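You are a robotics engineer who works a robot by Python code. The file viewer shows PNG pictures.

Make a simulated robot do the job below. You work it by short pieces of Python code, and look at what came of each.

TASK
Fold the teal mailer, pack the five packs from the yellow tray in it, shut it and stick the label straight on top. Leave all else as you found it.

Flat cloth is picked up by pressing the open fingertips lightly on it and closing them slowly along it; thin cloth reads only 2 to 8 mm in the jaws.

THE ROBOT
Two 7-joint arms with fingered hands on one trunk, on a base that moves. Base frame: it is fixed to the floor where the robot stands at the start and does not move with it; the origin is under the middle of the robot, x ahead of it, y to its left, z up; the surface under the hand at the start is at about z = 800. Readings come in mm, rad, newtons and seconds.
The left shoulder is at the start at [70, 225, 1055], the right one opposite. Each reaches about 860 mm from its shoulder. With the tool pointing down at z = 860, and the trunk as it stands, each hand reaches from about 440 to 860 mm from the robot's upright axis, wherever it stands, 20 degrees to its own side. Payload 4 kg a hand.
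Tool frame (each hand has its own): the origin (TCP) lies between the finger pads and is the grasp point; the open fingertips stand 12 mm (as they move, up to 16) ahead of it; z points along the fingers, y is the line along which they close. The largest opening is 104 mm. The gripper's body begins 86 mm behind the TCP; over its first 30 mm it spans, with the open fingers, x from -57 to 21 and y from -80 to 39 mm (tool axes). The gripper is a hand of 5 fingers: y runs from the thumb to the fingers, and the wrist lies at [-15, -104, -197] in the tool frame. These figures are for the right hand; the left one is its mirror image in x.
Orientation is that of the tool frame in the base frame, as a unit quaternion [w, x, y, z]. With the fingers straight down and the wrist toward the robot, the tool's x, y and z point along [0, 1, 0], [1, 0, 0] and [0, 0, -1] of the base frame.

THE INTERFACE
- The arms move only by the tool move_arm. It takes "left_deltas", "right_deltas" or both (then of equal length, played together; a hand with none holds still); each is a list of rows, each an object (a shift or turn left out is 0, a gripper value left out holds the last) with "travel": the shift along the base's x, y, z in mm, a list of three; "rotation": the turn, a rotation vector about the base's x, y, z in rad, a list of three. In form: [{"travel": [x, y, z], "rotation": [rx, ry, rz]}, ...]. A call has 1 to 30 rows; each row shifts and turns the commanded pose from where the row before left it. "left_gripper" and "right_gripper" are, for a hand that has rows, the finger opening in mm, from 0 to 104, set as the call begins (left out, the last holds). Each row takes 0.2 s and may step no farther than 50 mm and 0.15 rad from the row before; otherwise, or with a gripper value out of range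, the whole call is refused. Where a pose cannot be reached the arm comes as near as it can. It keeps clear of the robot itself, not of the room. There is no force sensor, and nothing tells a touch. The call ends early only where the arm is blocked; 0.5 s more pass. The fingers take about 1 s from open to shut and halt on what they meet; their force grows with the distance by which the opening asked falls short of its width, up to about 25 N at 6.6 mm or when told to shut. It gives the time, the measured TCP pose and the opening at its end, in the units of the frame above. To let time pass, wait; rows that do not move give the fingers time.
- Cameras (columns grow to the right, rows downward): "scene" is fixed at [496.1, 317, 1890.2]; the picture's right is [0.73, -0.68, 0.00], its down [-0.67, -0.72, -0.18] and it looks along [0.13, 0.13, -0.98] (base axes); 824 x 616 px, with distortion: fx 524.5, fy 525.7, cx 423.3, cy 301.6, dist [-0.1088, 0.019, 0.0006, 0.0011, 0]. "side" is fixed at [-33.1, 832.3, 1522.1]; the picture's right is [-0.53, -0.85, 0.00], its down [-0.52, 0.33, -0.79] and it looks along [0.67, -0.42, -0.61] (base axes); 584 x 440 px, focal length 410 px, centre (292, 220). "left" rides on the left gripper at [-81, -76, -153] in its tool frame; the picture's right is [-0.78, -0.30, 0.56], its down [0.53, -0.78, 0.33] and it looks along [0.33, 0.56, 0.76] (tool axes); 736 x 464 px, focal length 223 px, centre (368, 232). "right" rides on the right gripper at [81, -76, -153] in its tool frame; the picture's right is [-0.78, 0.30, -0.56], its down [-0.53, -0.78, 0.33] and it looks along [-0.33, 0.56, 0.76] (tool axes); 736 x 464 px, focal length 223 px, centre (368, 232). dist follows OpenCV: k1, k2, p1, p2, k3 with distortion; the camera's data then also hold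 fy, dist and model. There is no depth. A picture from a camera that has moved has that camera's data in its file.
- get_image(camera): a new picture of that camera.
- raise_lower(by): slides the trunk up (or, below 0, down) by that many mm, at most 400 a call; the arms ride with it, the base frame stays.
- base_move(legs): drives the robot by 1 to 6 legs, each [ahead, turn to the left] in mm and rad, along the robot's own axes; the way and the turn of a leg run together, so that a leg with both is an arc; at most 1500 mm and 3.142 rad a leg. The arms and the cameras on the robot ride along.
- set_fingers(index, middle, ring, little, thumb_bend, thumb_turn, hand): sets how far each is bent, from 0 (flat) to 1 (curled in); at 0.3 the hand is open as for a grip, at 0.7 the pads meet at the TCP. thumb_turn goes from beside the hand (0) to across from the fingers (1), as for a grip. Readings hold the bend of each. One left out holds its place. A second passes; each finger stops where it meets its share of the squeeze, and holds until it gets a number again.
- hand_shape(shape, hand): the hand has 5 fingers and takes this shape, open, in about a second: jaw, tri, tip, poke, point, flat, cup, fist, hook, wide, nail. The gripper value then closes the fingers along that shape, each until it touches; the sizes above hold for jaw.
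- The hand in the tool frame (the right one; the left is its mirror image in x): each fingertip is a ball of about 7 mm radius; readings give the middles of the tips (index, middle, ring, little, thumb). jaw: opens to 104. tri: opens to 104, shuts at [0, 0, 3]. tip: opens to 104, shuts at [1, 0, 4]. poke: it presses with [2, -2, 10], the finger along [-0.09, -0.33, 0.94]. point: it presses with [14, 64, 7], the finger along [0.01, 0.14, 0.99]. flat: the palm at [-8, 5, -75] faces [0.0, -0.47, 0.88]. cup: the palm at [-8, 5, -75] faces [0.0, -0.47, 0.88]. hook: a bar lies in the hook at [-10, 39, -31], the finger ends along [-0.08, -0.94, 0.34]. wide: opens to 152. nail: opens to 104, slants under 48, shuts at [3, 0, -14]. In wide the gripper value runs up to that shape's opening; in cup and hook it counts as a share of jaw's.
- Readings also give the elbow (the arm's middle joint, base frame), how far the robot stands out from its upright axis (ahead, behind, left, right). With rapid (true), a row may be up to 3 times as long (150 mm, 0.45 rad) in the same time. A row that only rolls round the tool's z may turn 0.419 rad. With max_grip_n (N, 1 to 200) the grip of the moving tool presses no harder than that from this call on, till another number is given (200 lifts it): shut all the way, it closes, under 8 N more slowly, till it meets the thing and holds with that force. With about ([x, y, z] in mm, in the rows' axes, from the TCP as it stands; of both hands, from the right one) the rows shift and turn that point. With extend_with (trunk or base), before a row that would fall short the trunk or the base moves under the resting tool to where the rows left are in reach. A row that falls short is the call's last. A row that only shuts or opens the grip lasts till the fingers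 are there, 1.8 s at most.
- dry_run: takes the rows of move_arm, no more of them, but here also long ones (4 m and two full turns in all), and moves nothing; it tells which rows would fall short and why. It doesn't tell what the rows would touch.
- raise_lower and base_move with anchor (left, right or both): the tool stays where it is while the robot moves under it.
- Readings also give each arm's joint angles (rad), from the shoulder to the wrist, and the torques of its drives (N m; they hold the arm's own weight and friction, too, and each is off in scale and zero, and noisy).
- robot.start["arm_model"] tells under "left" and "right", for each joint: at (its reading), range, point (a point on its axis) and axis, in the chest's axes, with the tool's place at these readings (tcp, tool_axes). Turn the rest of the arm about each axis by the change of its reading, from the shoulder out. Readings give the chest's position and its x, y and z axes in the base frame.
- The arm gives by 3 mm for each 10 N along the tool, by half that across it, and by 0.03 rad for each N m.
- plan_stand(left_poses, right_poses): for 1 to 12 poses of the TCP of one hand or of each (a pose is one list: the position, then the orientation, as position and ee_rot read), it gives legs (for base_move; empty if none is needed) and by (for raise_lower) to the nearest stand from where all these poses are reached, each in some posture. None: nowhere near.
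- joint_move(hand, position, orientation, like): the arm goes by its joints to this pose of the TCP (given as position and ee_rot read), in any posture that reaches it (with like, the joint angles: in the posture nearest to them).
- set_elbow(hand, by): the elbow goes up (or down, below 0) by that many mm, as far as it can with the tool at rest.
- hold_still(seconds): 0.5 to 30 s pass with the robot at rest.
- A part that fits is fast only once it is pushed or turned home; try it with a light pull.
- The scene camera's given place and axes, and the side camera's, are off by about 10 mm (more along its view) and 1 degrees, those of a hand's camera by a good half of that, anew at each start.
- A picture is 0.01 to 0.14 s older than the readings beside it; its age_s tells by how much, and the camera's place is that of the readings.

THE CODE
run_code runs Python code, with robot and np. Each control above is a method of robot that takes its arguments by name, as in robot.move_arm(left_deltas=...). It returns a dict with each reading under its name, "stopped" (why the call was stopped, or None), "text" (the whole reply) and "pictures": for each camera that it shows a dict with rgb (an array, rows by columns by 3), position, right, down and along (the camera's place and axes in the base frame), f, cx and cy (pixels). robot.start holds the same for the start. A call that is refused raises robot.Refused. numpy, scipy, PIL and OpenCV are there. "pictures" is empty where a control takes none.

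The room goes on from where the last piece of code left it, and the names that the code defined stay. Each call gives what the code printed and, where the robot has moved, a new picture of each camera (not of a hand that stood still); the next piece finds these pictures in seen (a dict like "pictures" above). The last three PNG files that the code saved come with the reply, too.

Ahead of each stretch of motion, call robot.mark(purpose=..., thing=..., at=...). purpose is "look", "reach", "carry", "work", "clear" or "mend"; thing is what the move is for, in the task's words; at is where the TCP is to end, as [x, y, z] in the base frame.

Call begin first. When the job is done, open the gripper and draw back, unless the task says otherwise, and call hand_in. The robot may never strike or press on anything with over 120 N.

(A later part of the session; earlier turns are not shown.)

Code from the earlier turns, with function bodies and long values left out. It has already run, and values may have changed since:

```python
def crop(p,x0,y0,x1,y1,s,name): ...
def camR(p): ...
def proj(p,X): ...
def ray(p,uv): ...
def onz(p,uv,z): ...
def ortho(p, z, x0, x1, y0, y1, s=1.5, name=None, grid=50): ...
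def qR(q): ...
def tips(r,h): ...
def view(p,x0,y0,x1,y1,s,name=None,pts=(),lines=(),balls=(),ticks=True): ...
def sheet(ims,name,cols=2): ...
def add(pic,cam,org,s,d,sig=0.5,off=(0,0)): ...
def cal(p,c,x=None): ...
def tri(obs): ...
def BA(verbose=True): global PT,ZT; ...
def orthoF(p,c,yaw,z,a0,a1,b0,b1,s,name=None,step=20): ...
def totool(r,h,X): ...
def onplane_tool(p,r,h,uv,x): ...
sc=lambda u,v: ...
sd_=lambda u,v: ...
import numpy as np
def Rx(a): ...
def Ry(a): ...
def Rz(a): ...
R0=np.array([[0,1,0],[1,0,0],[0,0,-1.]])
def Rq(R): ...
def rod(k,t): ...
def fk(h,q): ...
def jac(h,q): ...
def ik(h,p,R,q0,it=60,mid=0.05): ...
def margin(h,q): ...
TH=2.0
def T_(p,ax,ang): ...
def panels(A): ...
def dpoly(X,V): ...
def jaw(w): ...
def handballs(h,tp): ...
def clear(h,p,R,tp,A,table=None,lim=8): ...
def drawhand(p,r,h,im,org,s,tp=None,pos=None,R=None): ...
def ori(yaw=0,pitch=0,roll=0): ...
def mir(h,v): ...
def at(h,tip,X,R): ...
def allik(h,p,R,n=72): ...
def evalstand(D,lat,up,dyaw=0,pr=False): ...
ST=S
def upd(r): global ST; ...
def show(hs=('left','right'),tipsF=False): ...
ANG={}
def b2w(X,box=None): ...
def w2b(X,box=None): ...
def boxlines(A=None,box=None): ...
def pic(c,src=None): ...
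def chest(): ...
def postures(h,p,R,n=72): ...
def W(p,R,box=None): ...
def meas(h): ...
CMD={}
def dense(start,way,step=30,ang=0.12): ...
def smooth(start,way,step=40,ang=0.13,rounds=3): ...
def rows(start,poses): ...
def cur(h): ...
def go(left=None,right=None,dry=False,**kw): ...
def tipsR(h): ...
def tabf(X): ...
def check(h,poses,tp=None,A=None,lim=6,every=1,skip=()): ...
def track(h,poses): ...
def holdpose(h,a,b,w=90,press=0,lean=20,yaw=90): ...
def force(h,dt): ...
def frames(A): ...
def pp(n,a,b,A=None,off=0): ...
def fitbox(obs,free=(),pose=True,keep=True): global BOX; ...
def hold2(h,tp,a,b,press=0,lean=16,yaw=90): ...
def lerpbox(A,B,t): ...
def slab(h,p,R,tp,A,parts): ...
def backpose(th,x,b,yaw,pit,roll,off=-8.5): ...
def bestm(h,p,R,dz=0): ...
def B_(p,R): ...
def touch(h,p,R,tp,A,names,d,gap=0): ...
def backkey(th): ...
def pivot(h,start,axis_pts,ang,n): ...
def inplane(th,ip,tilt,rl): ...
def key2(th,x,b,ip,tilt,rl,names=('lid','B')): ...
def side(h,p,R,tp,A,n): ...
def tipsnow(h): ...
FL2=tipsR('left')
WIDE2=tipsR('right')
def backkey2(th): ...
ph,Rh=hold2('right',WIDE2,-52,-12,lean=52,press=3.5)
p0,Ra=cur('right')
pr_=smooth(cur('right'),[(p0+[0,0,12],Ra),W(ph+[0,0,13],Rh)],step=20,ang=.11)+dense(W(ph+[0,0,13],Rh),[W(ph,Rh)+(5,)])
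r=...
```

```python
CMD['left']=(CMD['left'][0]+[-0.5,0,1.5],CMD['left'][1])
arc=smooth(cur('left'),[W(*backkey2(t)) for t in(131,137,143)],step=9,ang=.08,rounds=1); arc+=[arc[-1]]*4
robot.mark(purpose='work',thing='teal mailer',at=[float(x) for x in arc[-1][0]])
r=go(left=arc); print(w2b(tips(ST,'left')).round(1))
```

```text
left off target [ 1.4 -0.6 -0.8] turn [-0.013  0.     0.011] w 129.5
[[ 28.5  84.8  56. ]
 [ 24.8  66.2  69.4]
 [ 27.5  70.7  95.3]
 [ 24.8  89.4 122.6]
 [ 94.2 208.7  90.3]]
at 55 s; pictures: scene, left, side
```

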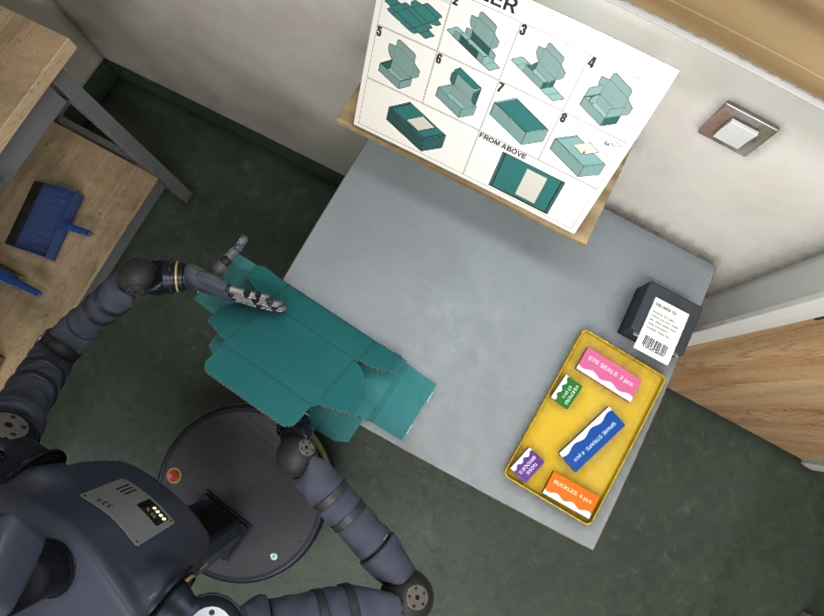

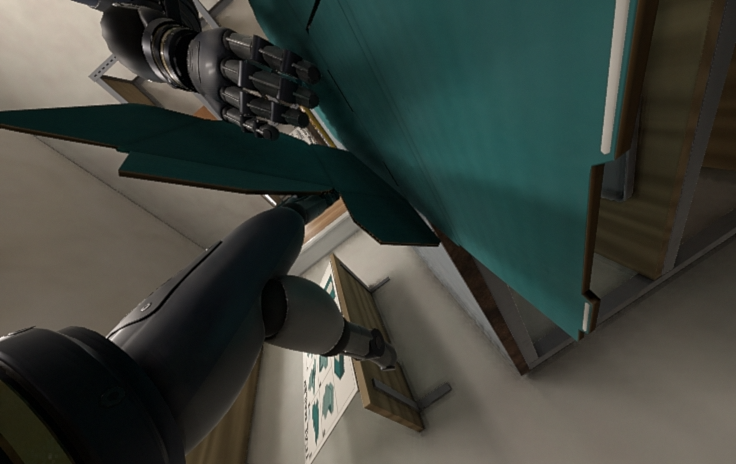

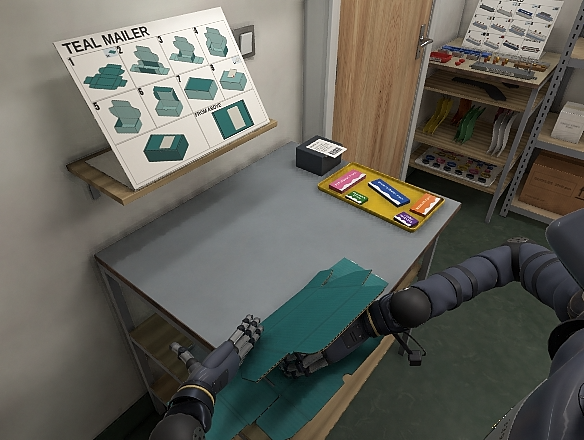

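```python
ANG.update(B=137,lid=5,dL=7)
view(pic('scene'),150,220,450,480,4,'a.png',lines=boxlines())
view(pic('left'),0,0,630,330,2.4,'c.png',lines=boxlines(),balls=tips(ST,'left'))
```

```text
at 55 s; pictures: a.png, c.png
```

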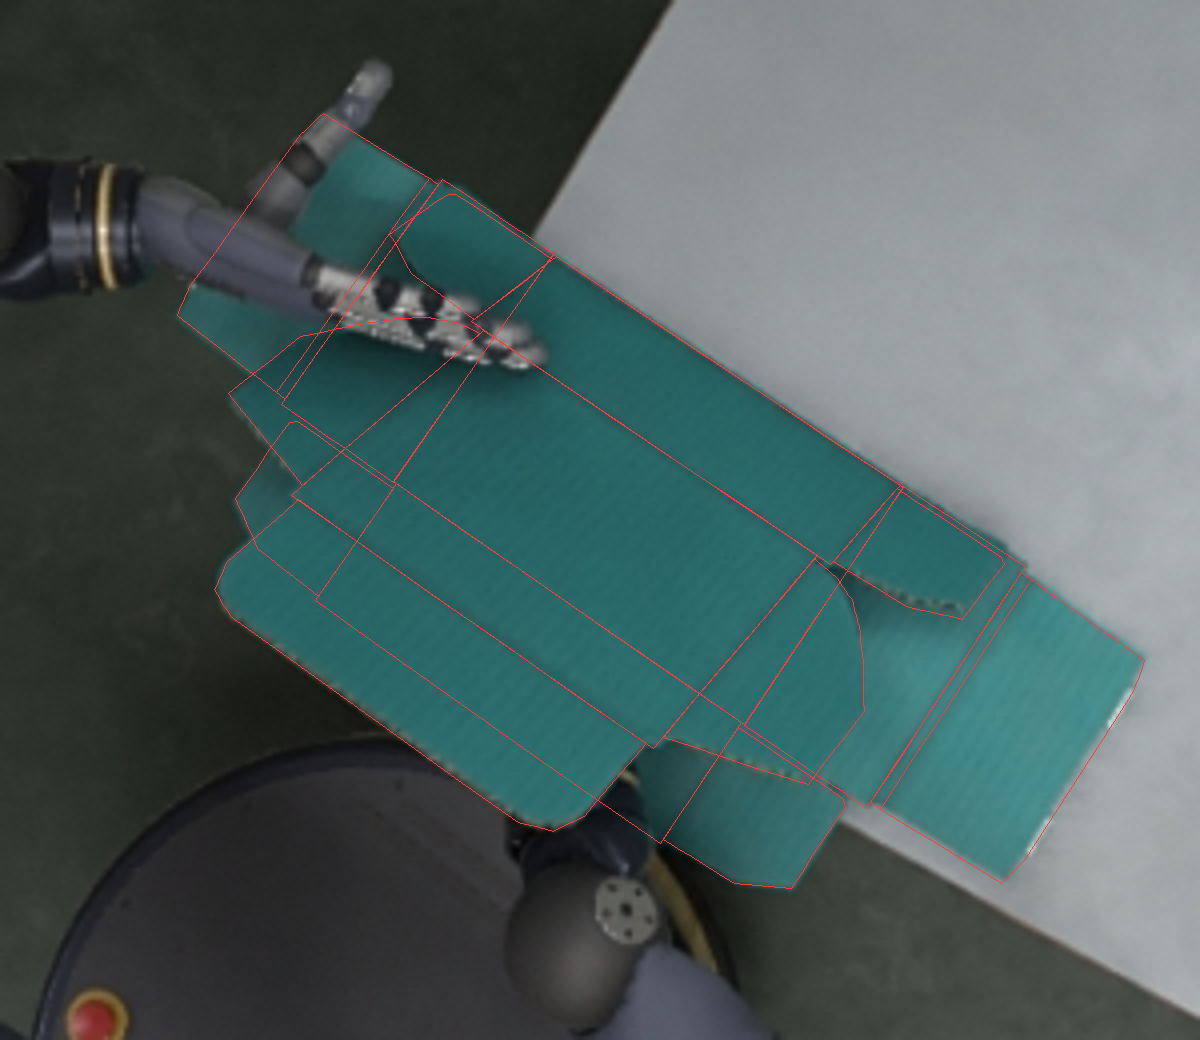

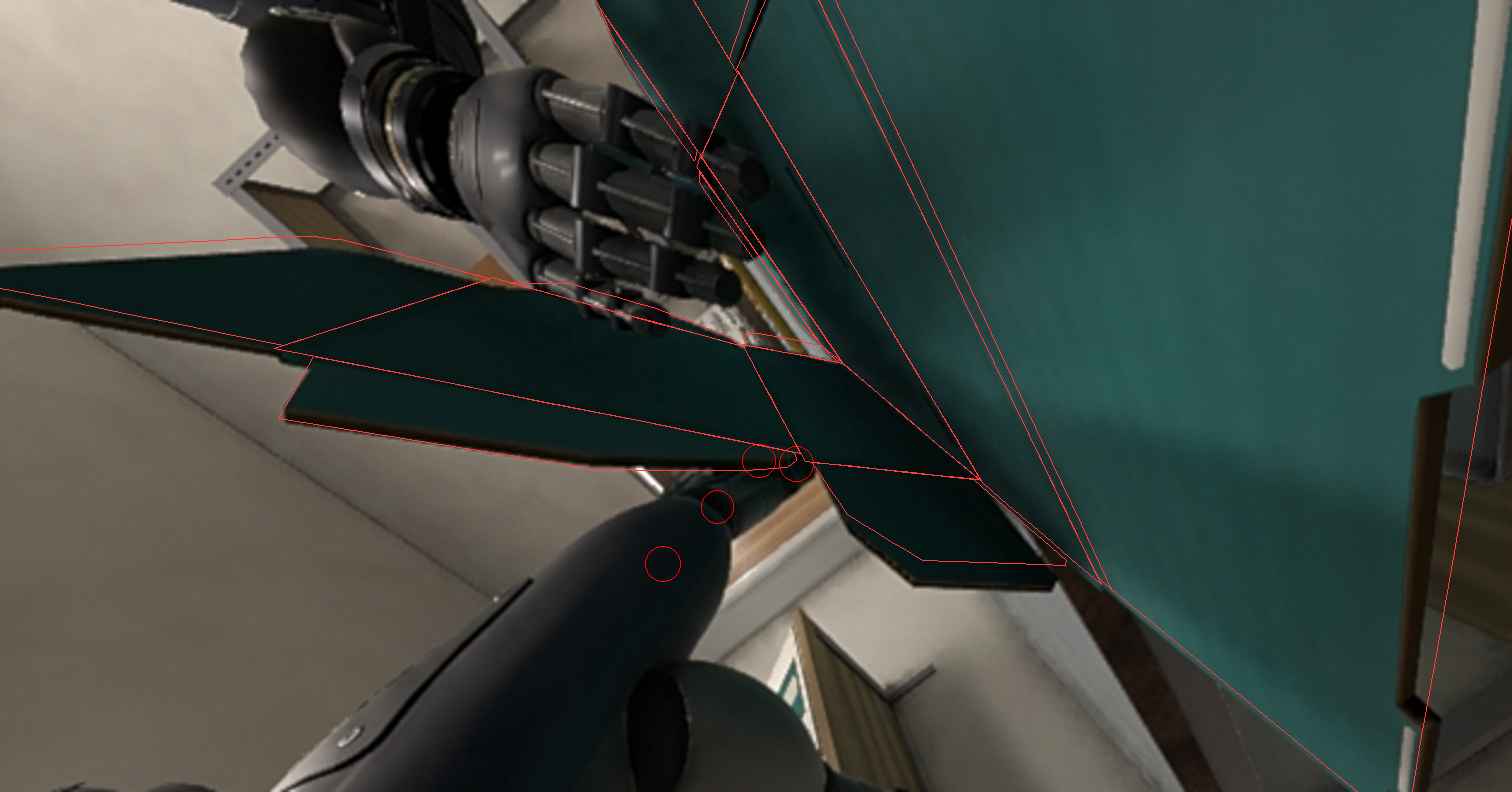

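```python
arc=smooth(cur('left'),[W(*backkey2(t)) for t in(135,125,115,105,95,85,74)],step=20,ang=.12,rounds=1)
robot.mark(purpose='clear',thing='teal mailer',at=[float(x) for x in arc[-1][0]])
r=go(left=arc); print(w2b(tips(ST,'left')).round(1))
```

```text
left off target [ 0.5 -0.8 -0.7] turn [-0.005 -0.004 -0.001] w 131.9
[[104.4  87.1  69.6]
 [111.1  70.   87.8]
 [130.2  74.9 105.4]
 [149.1  95.1 123.8]
 [205.7 183.2  30.7]]
at 57 s; pictures: scene, left, side
```

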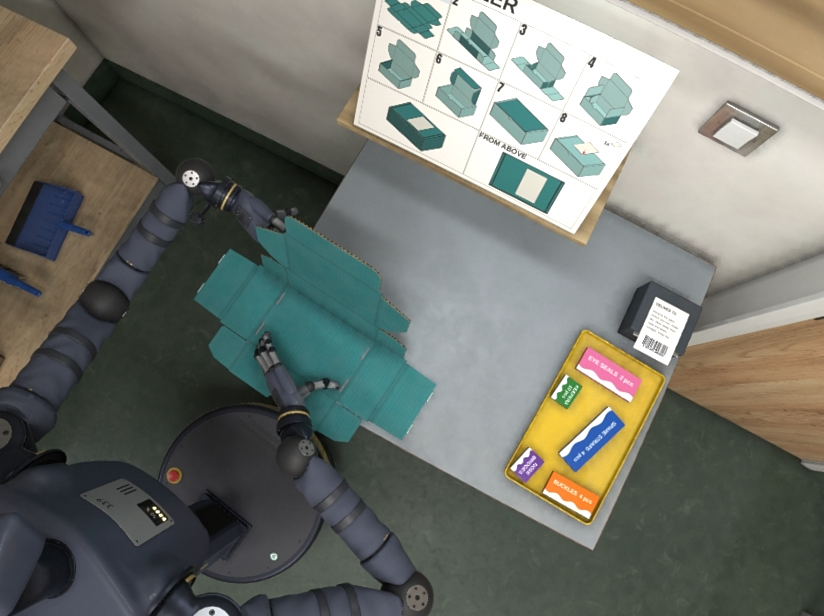

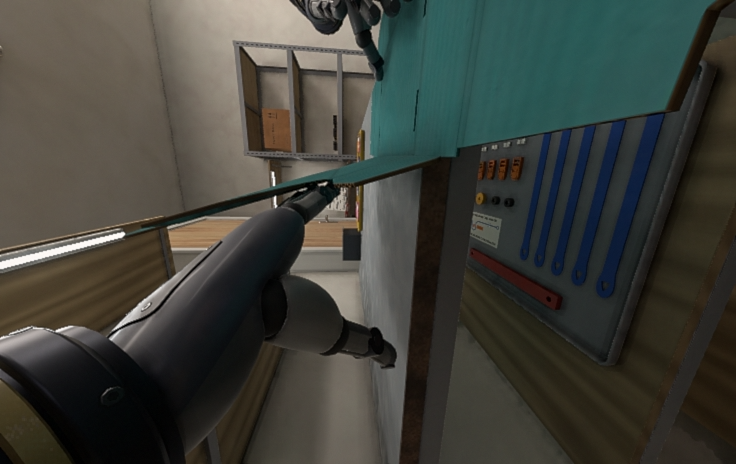

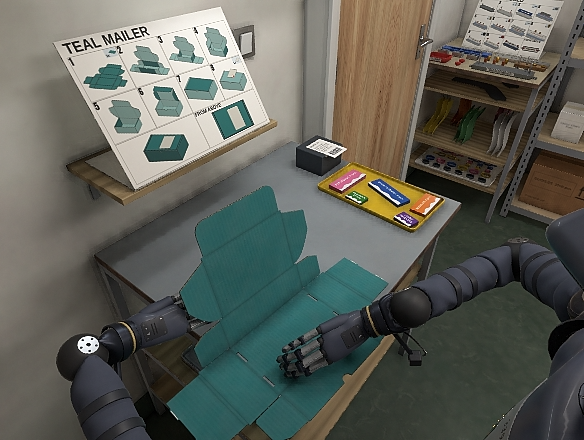

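```python
ANG.update(B=72,lid=3,dL=3)
view(pic('scene'),180,200,450,450,5,'a.png',lines=boxlines())
view(pic('side'),160,170,400,440,4.5,'b.png',lines=boxlines())
view(pic('left'),110,110,480,280,4,'c.png',balls=tips(ST,'left'))
```

```text
at 57 s; pictures: a.png, b.png, c.png
```

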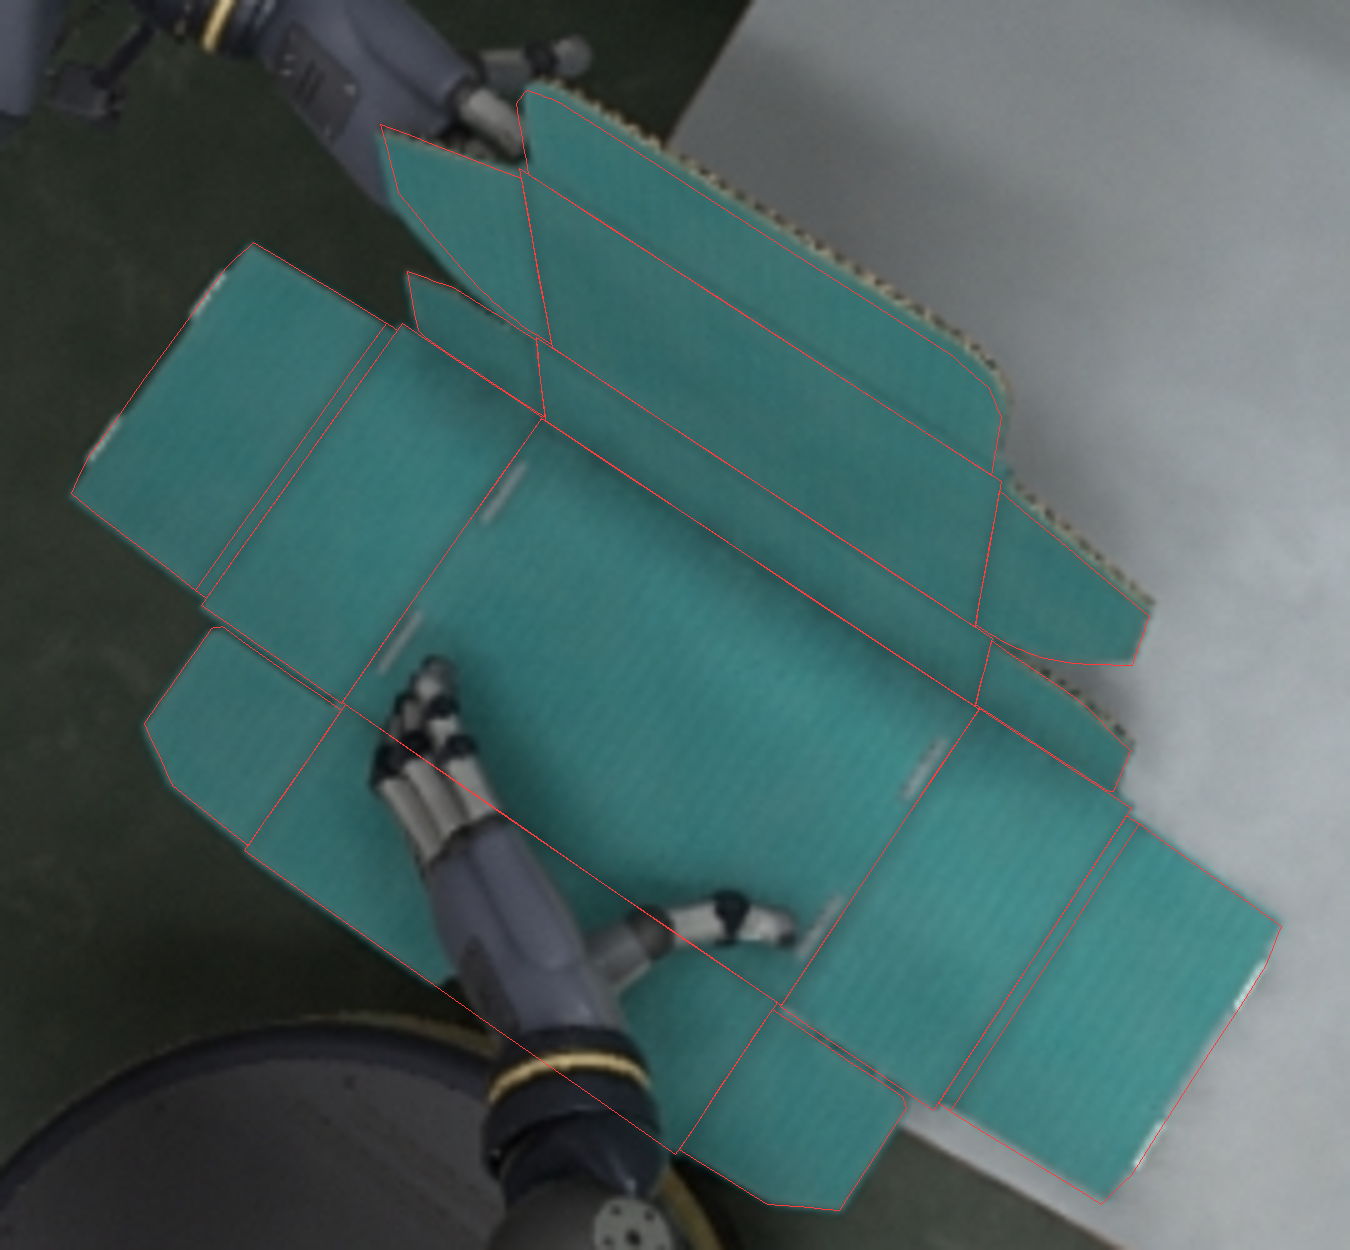

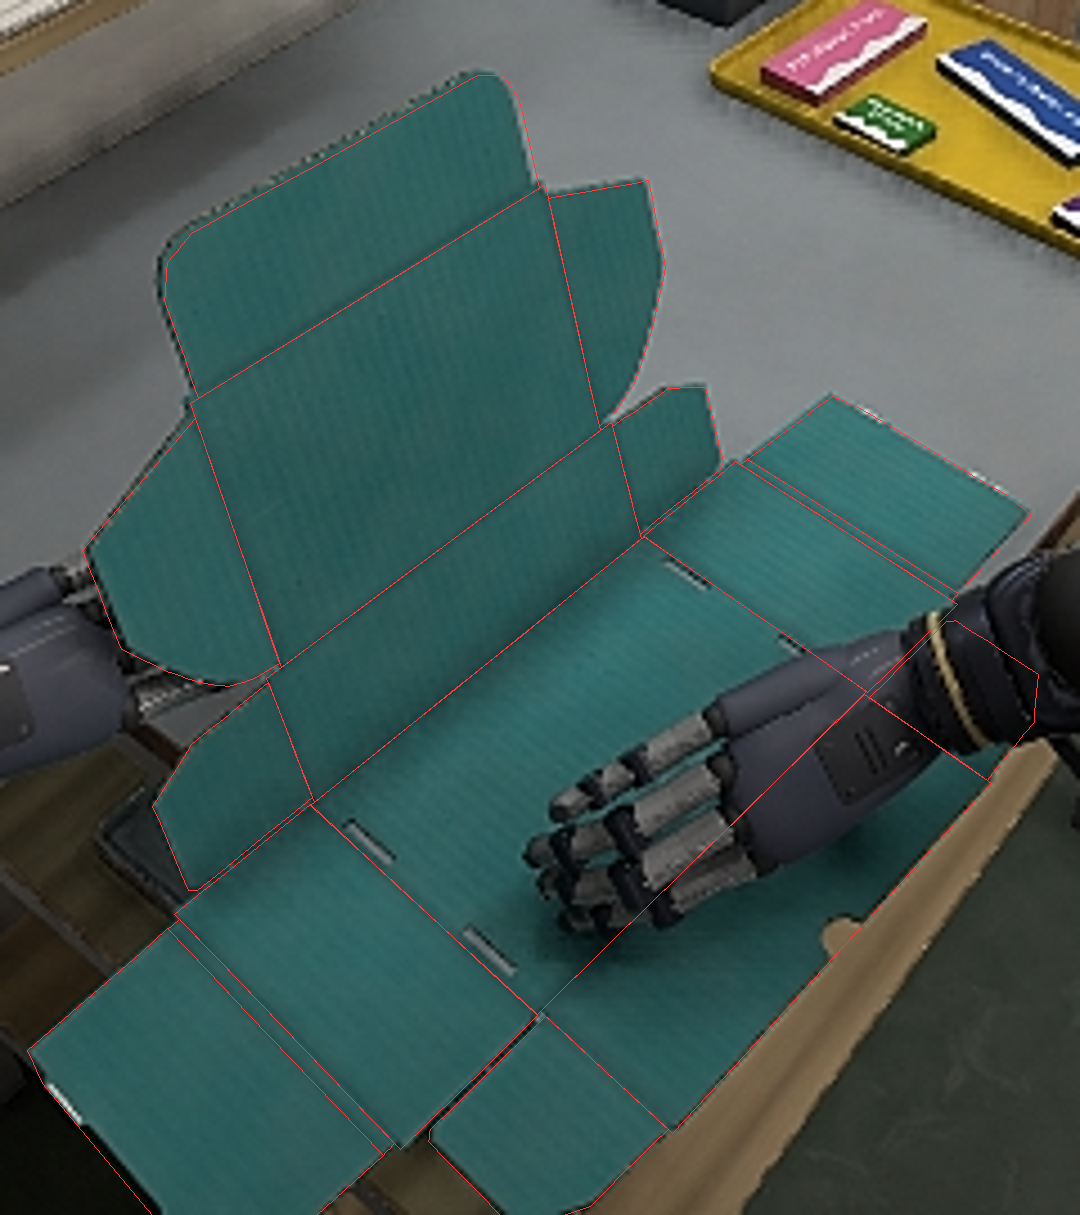

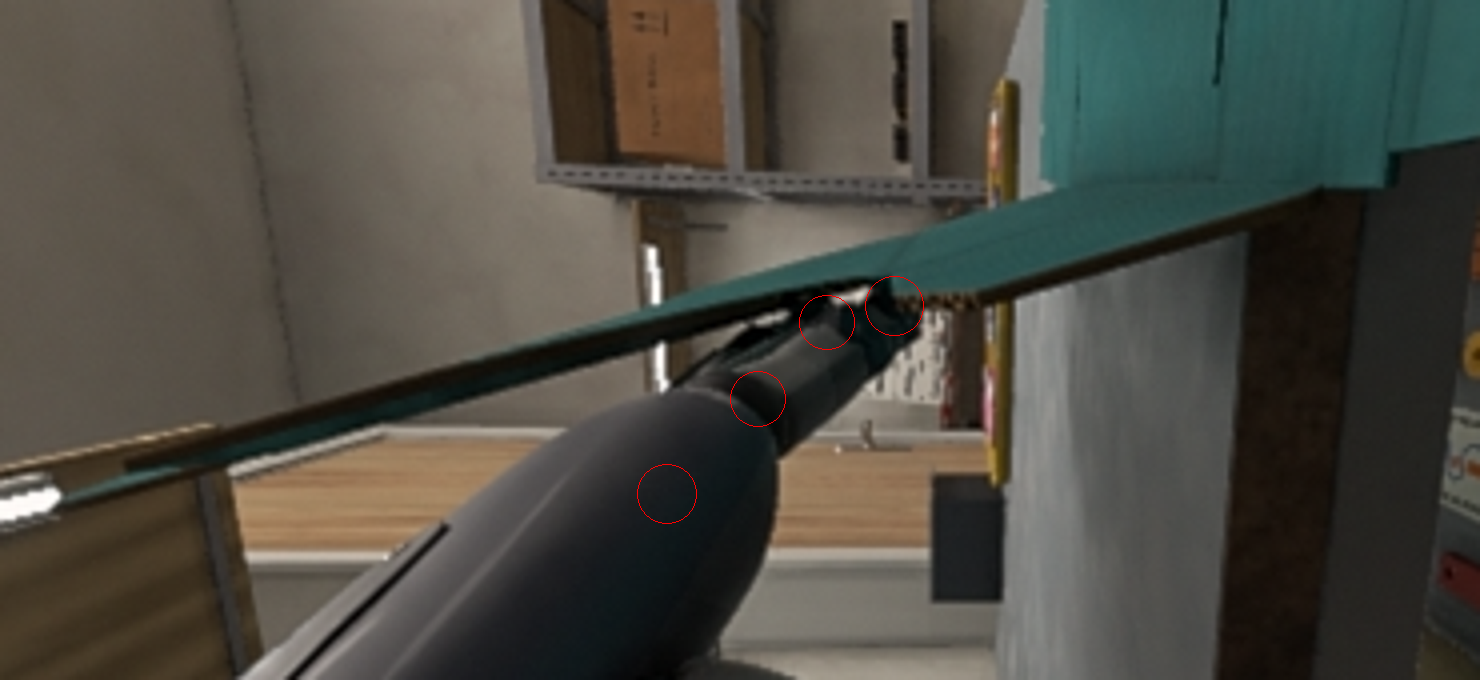

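```python
arc=smooth(cur('left'),[W(*backkey2(t)) for t in(66,58,50,42)],step=18,ang=.13,rounds=1)
check('left',arc[-2:],A=dict(B=42),lim=5)
robot.mark(purpose='clear',thing='teal mailer',at=[float(x) for x in arc[-1][0]])
r=go(left=arc); print(w2b(tips(ST,'left')).round(1))
```

```text
0 [(-9.0, 'f1', 'dL'), (-7.5, 'f0', 'lid'), (-7.4, 'f0', 'dL'), (-7.3, 'f2', 'dL'), (-6.4, 'f1', 'lid'), (-1.8, 'f3', 'dL'), (-1.4, 'f2', 'lid')]
1 [(-9.7, 'f0', 'dL'), (-0.3, 'f1', 'lid'), (0.1, 'f1', 'dL'), (0.8, 'f0', 'lid')]
left off target [ 0.6 -1.4 -2.7] turn [-0.005 -0.004 -0.003] w 132.4
[[150.7 103.   58. ]
 [168.5  96.1  75.2]
 [190.3 110.4  79.6]
 [207.6 138.7  79.9]
 [196.2 187.8 -51.1]]
at 59 s; pictures: scene, left, side
```

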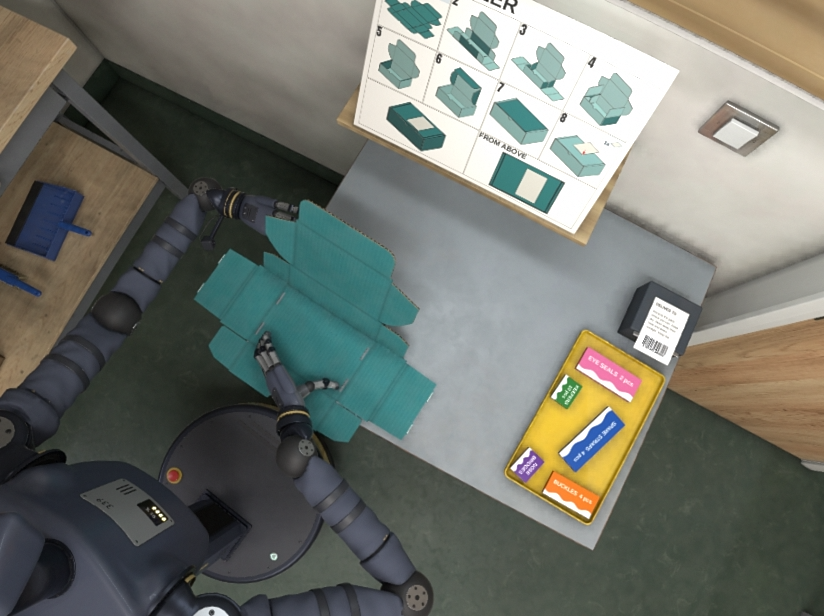

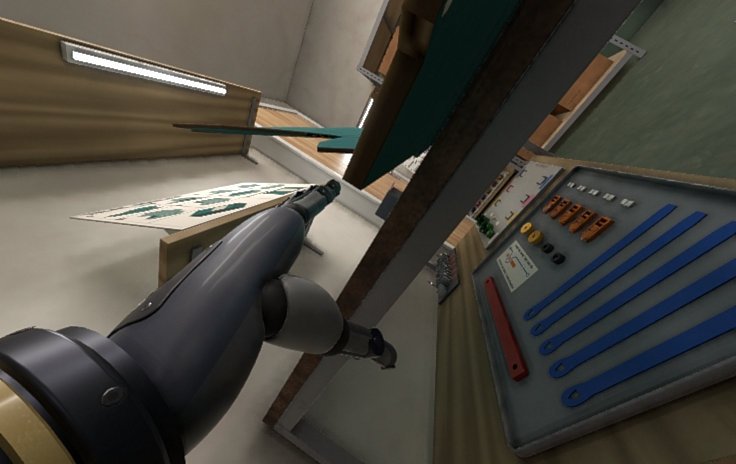

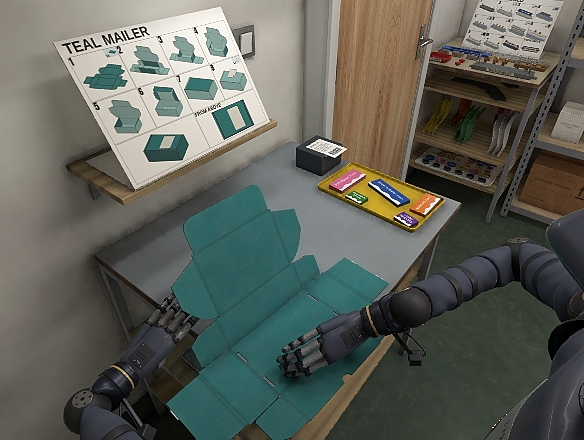

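```python
ANG.update(B=64,lid=0,dL=0)
view(pic('scene'),180,190,450,450,5,'a.png',lines=boxlines())
view(pic('side'),160,170,400,440,4.5,'b.png',lines=boxlines())
view(pic('left'),150,60,450,220,5,'c.png',lines=boxlines(),balls=tips(ST,'left'))
print(clear('left',*B_(*meas('left')),FL2,ANG,tabf,20))
```

```text
[(10.6, 'cam', 'iL')]
at 59 s; pictures: a.png, b.png, c.png
```

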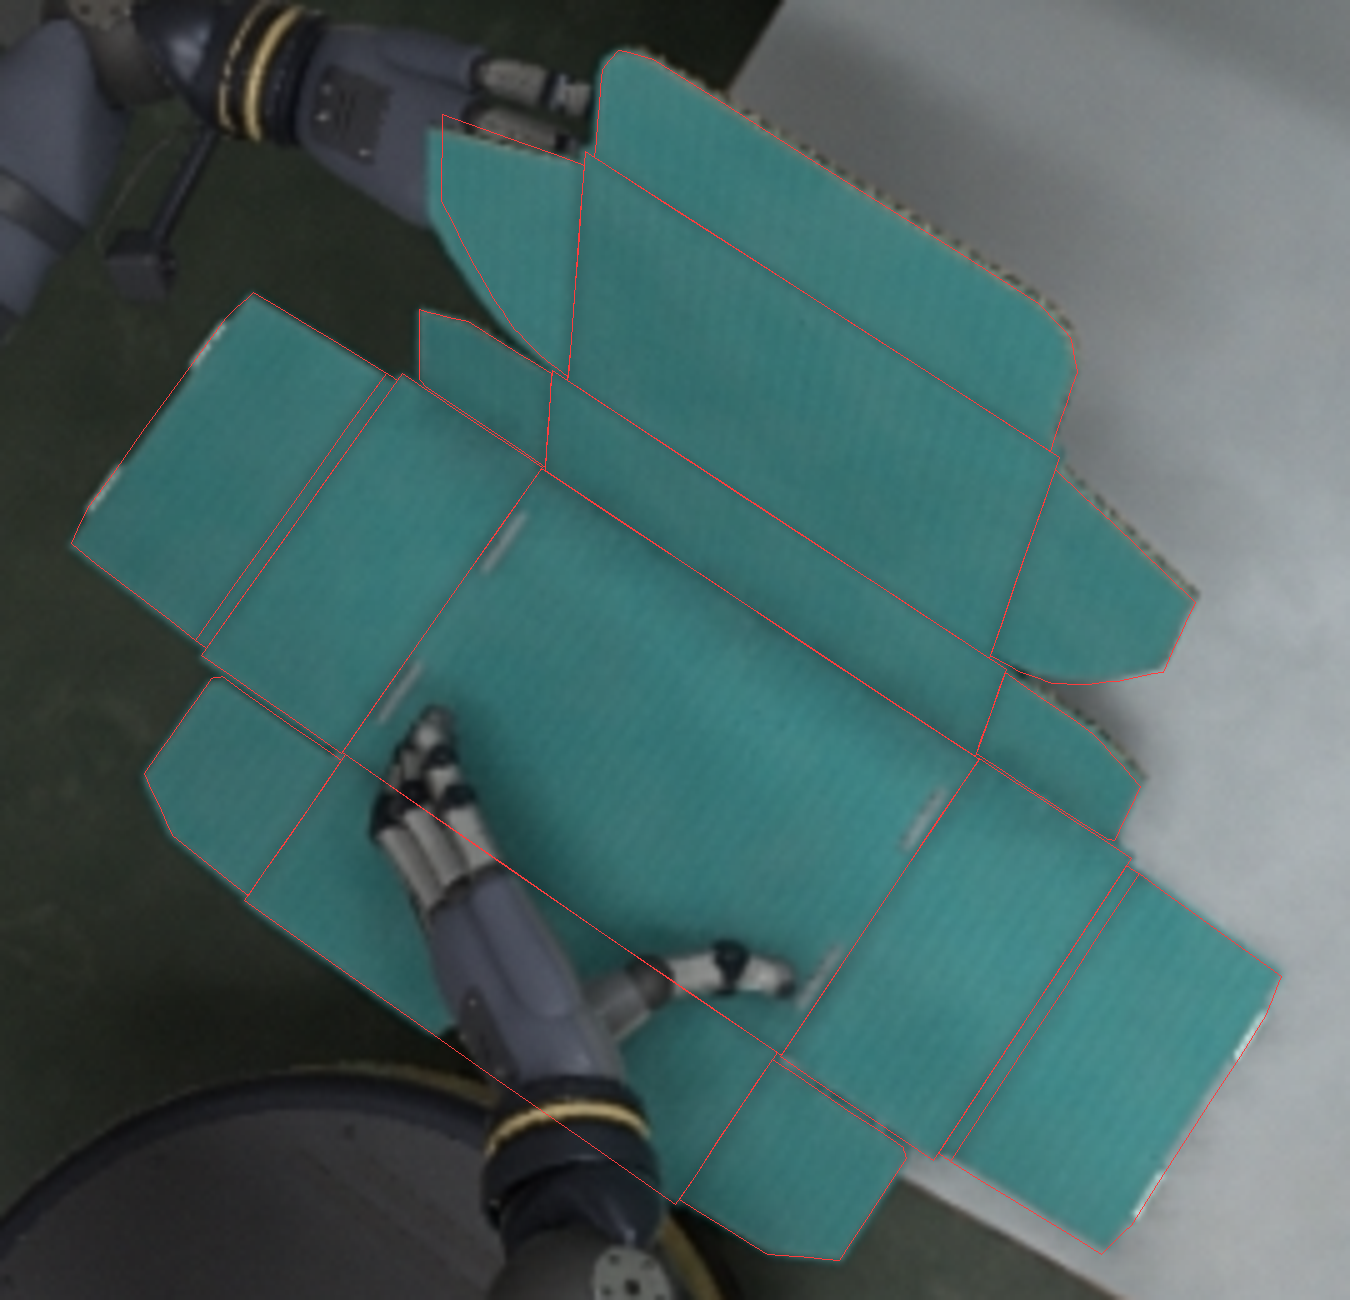

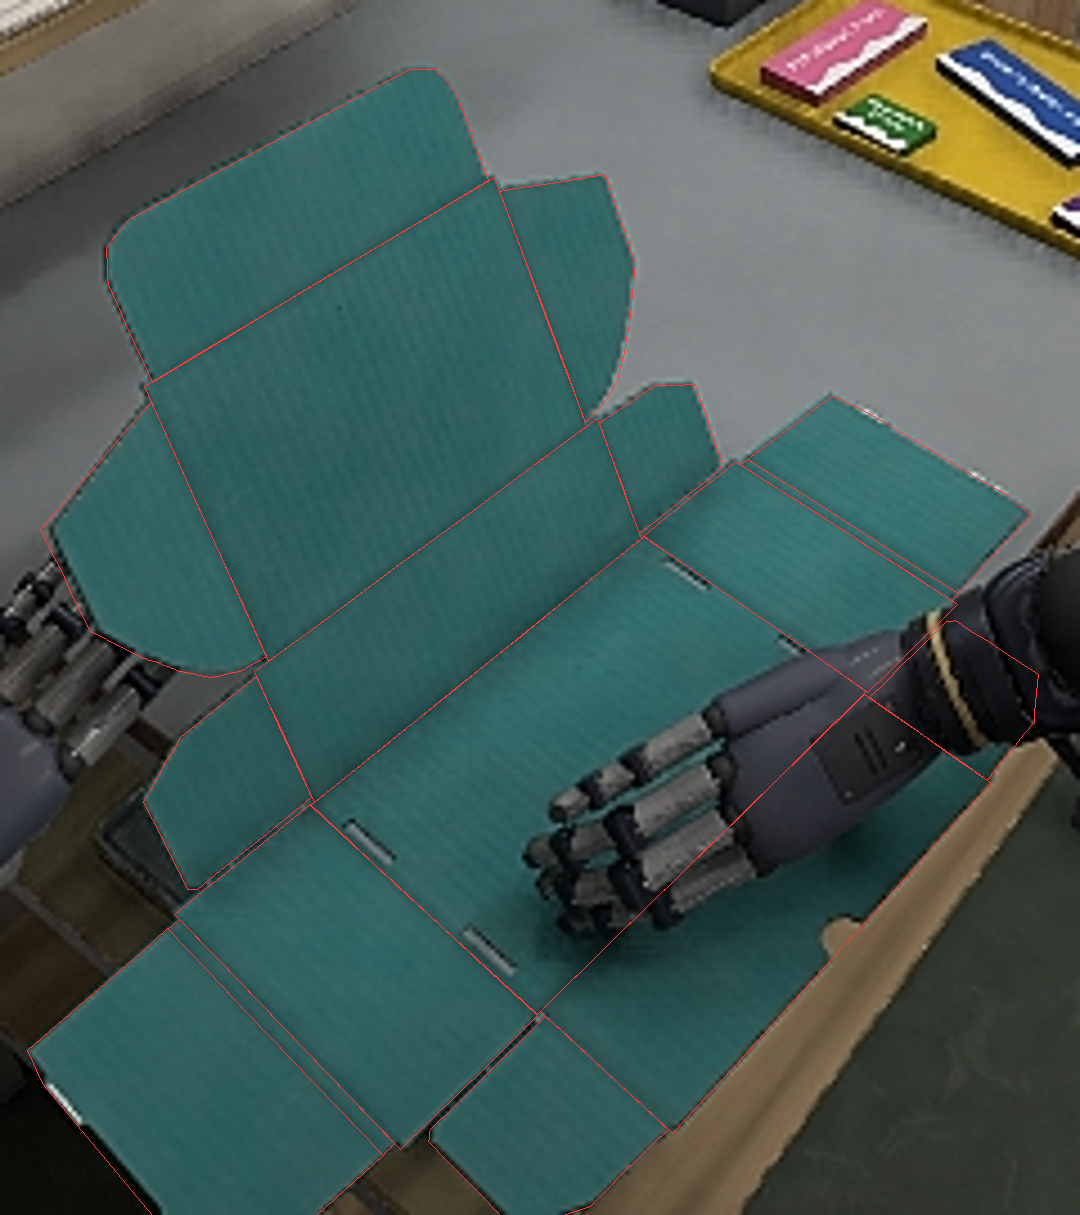

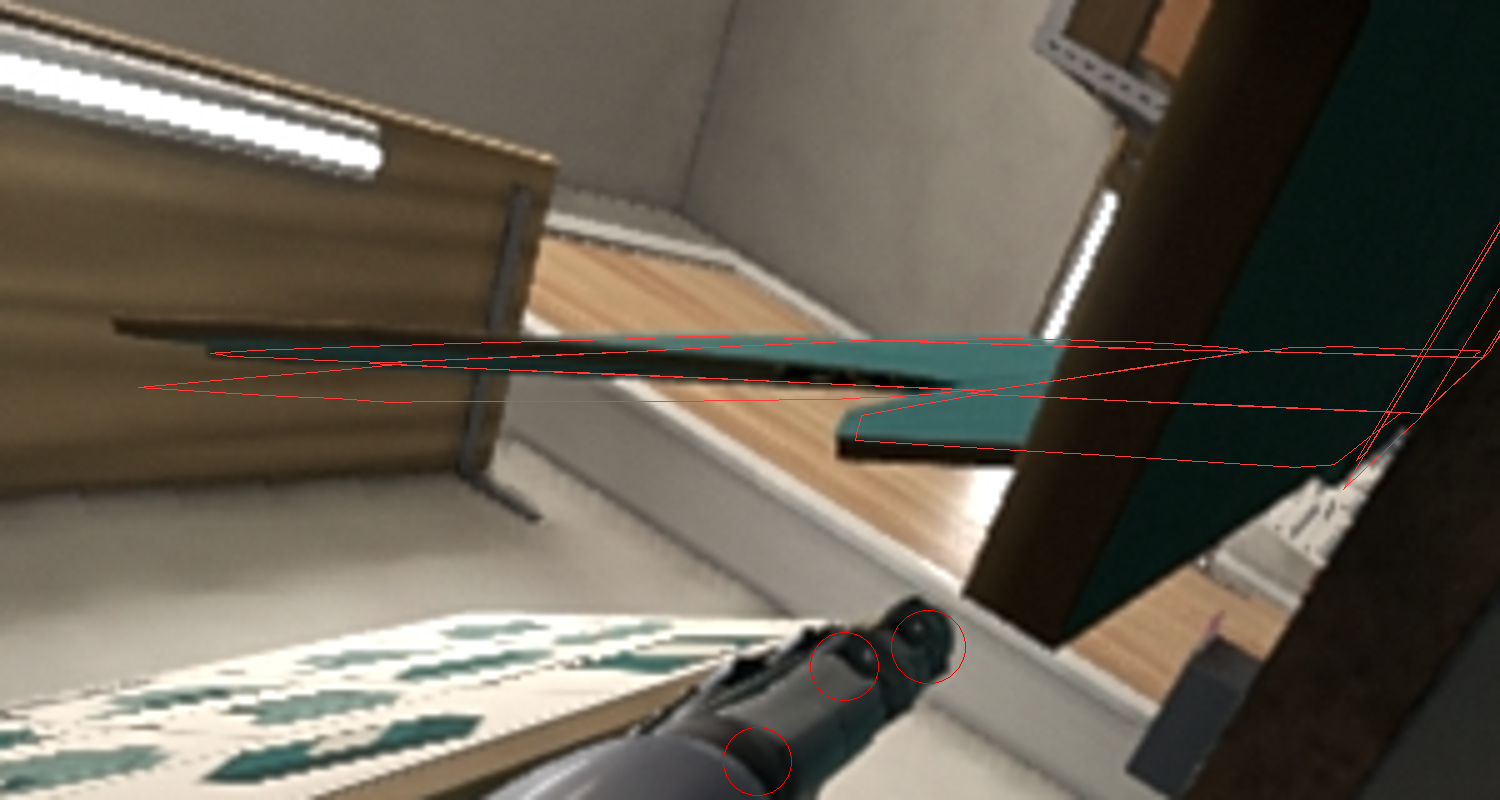

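```python
ANG.update(B=64,lid=0,dL=7)
KB2=[(32,182,118,-22,0,20),(42,170,104,-12,0,18),(55,158,93,0,0,16),(70,148,88,12,0,22),(90,142,88,22,0,32),(110,139,88,26,-2,42),(130,137,87,27,-8,54),(150,136,86,24,-20,66),(180,136,86,18,-36,78)]
for t in (90,110,130,150,165,175):
    p,R=backkey2(t); A=dict(B=t,dL=7); print(t,(p+R@mir('left',FL2[0])).round(),clear('left',p,R,FL2,A,tabf,16)[:6])
track('left',[W(*backkey2(t)) for t in range(50,176,6)])
def hold3(h,tp,a,b,yaw,roll,press=0):
    best=None; T=np.array([mir(h,t) for t in tp])
    for pit in np.arange(-12,12,.1):
        R=ori(yaw,pit,roll); X=T@R.T; e=abs(X[:4,2].min()-X[4,2])
        if best is None or e<best[0]: best=(e,R,X)
    return np.array([a,b,TH+8-best[2][4,2]-press]),best[1]
ph,Rh=hold3('right',jaw(98),0,-210,5,14); print((ph+jaw(98)@Rh.T).round(), Rh[:,2].round(2))
for t in(90,110,130,150,175): print(t,[c for c in clear('right',ph,Rh,jaw(98),dict(B=t),None,25) if c[2] not in('iR','sR','oR')][:3])
p0,Ra=cur('right')
pr_=smooth(cur('right'),[(p0+[0,0,35],Ra),W(ph+[-15,40,55],ori(25,0,5)),W(ph+[0,0,22],Rh)],step=35,ang=.135)
check('right',pr_,tp=[WIDE2+(jaw(98)-WIDE2)*min(1,i/5) for i in range(len(pr_))],lim=10); track('right',pr_); go(right=pr_,dry=True)
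```

```text
90 [85. 87. 72.] [(-2.7, 'f0', 'dL'), (0.0, 'f0', 'lid'), (3.1, 'f0', 'B'), (6.4, 'f0', 'eBL'), (8.9, 'f1', 'lid'), (10.9, 'f1', 'dL')]
110 [62. 87. 70.] [(-2.2, 'f0', 'dL'), (0.0, 'f0', 'lid'), (3.1, 'f0', 'B'), (7.0, 'f0', 'eBL'), (9.4, 'palm', 'dL'), (13.6, 'f1', 'lid')]
130 [41. 86. 62.] [(-1.4, 'f0', 'dL'), (0.0, 'f0', 'lid'), (3.2, 'palm', 'dL'), (4.4, 'f0', 'B'), (9.5, 'f0', 'eBL')]
150 [24. 84. 49.] [(-1.4, 'palm', 'dL'), (0.0, 'f0', 'dL'), (0.0, 'f0', 'lid'), (6.6, 'f0', 'B'), (14.0, 'f0', 'eBL')]
165 [14. 84. 34.] [(-4.0, 'palm', 'dL'), (-0.9, 'f0', 'dL'), (0.0, 'f0', 'lid'), (6.4, 'f0', 'B'), (15.8, 'f0', 'eBL')]
175 [ 9. 84. 23.] [(-4.0, 'palm', 'dL'), (-0.7, 'f0', 'dL'), (0.0, 'f0', 'lid'), (1.4, 'palm', 'eFL'), (3.6, 'palm', 'oL'), (6.4, 'f0', 'B')]
left end q [-0.19  0.37 -0.27  2.26  0.16 -0.34 -1.55] least margin 0.22 elbow [-125.  815.  756.]
[[  55. -199.   15.]
 [  57. -215.   10.]
 [  59. -233.   10.]
 [  57. -252.   24.]
 [ -57. -214.   10.]] [ 0.02  0.24 -0.97]
90 [(19.3, 'f0', 'eBR')]
110 [(16.2, 'f0', 'eBR')]
130 [(14.0, 'f0', 'eBR')]
150 [(14.0, 'f0', 'eBR')]
175 [(17.1, 'f0', 'eBR')]
right end q [ 0.84  1.16 -0.86  2.09  1.05 -1.06  0.82] least margin 0.18 elbow [206.   4. 975.]
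every row is in reach
right fingertips at the last pose, as now bent (base frame): [[543.0, 380.0, 853.0], [550.0, 365.0, 847.0], [557.0, 349.0, 847.0], [558.0, 326.0, 863.0], [389.0, 319.0, 847.0]]
at 59 s; pictures: scene, side
```

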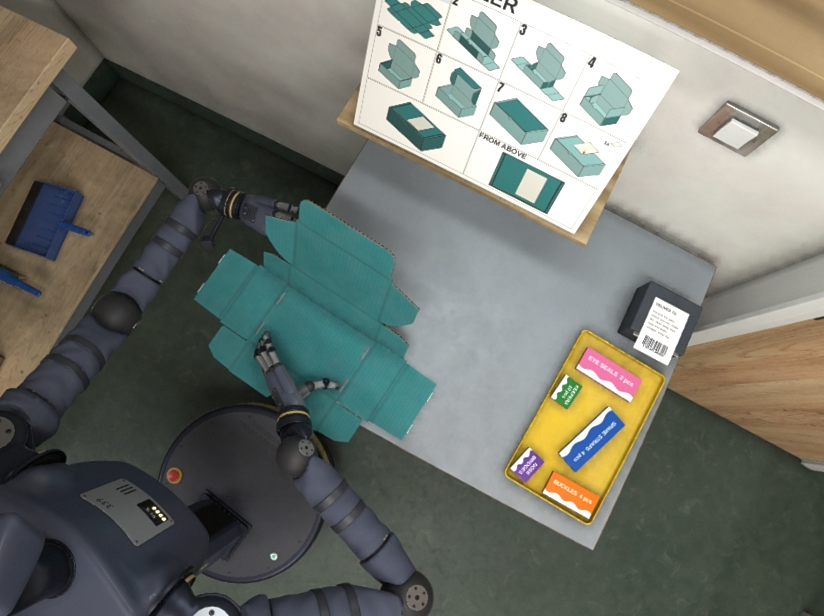

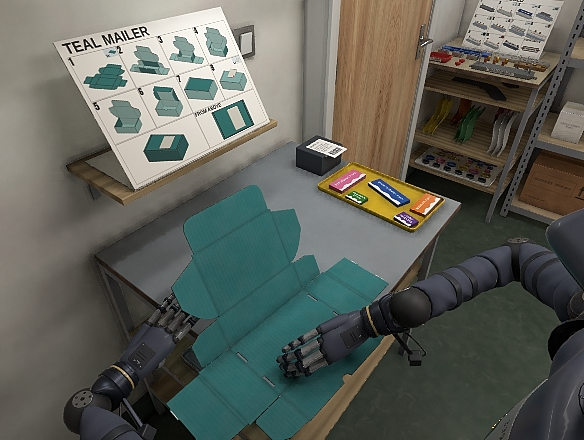

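```python
def inplane(th,ip,lead,rl): return Ry(-th)@Rz(-90-ip)@Ry(-lead)@Rx(-rl)@Ry(-40)@R0
KB2=[(32,182,118,-22,0,20),(42,170,104,-12,0,18),(55,158,93,0,0,16),(70,148,88,12,0,22),(90,142,88,22,3,32),(110,139,88,24,8,42),(130,137,86,22,16,52),(150,136,84,14,26,62),(180,136,84,2,38,74)]
for t in (90,110,130,150,165,175):
    p,R=backkey2(t); A=dict(B=t,dL=7); print(t,(p+R@mir('left',FL2[0])).round(),clear('left',p,R,FL2,A,tabf,16)[:6])
track('left',[W(*backkey2(t)) for t in range(50,176,6)])
```

```text
90 [84. 87. 72.] [(-2.2, 'f0', 'dL'), (0.0, 'f0', 'lid'), (2.4, 'f0', 'B'), (6.4, 'f0', 'eBL'), (7.0, 'f1', 'lid'), (10.8, 'f1', 'dL')]
110 [58. 87. 69.] [(-0.4, 'f0', 'dL'), (0.0, 'f0', 'lid'), (1.0, 'f0', 'B'), (5.8, 'f0', 'eBL'), (7.5, 'f1', 'lid'), (10.2, 'f1', 'B')]
130 [35. 85. 57.] [(0.0, 'f0', 'B'), (0.7, 'f0', 'lid'), (1.3, 'f0', 'dL'), (6.3, 'f0', 'eBL'), (7.0, 'f1', 'lid'), (8.3, 'f1', 'B')]
150 [19. 83. 41.] [(-0.0, 'f0', 'B'), (2.3, 'f0', 'lid'), (5.2, 'f0', 'dL'), (7.2, 'f1', 'lid'), (8.2, 'f1', 'B'), (8.9, 'f0', 'eBL')]
165 [10. 83. 26.] [(-0.0, 'f0', 'B'), (2.3, 'f0', 'lid'), (6.9, 'f1', 'lid'), (7.3, 'f0', 'dL'), (8.0, 'f1', 'B'), (10.8, 'f0', 'eBL')]
175 [ 7. 84. 15.] [(0.0, 'f0', 'B'), (2.3, 'f0', 'lid'), (5.7, 'f0', 'floor'), (6.4, 'f1', 'lid'), (7.7, 'f0', 'TABLE'), (7.7, 'f1', 'B')]
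left end q [ 0.67  0.62 -0.51  1.79  1.5  -1.2  -2.48] least margin 0.52 elbow [ 78. 929. 861.]
at 59 s; pictures: none, as the robot has not moved
```

```python
robot.mark(purpose='reach',thing='teal mailer',at=[float(x) for x in W(ph,Rh)[0]])
r=go(right=pr_,right_gripper=98); show(['right'],True)
TR=tipsR('right'); ph,Rh=hold3('right',TR,0,-210,5,14,press=5.0); print((ph+TR@Rh.T).round())
if not r['stopped'] and abs(r['right_gripper_width']-98)<6:
    r=go(right=dense(cur('right'),[W(ph+[0,0,10],Rh)+(12,),W(ph,Rh)+(5,)])); show(['right'],True); print(w2b(tips(ST,'right')).round(1))
```

```text
right off target [-1.4 -2.3 -0.8] turn [ 0.001  0.002 -0.002] w 96.6
right [467.3 349.3 835.4] w 96.6 q [ 0.83  1.17 -0.86  2.1   1.05 -1.05  0.83] tq [ 9.    7.71 10.04  4.14 -0.48  0.37  0.03] elbow [203.   1. 976.]
   wide [0.32, 0.32, 0.32, 0.32, 0.32, 0.97] [[6.4, 56.1, 3.9], [-11.1, 55.9, 4.2], [-27.1, 57.2, 0.3], [-43.2, 54.7, -17.3], [0.2, -56.9, 2.1]]
[[  55. -199.   10.]
 [  57. -215.    5.]
 [  59. -232.    5.]
 [  58. -252.   18.]
 [ -57. -214.    5.]]
right off target [-1.2 -2.3  5.3] turn [ 0.004 -0.013  0.001] w 95.9
right [467.5 349.3 814.5] w 95.9 q [ 0.78  1.16 -0.87  2.08  0.99 -1.    0.83] tq [ 5.66  7.52  3.98  3.2  -0.33 -0.47  0.03] elbow [201.   4. 969.]
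   wide [0.32, 0.33, 0.32, 0.32, 0.32, 0.97] [[6.4, 56.1, 3.9], [-11.1, 55.0, 3.2], [-27.1, 57.2, 0.3], [-43.2, 54.7, -17.3], [0.9, -57.7, 1.8]]
[[  53.7 -200.5   15.6]
 [  54.1 -217.7   12. ]
 [  57.6 -233.7   11.1]
 [  55.9 -253.7   24.1]
 [ -59.2 -215.1   10. ]]
at 63 s; pictures: scene, right, side
```

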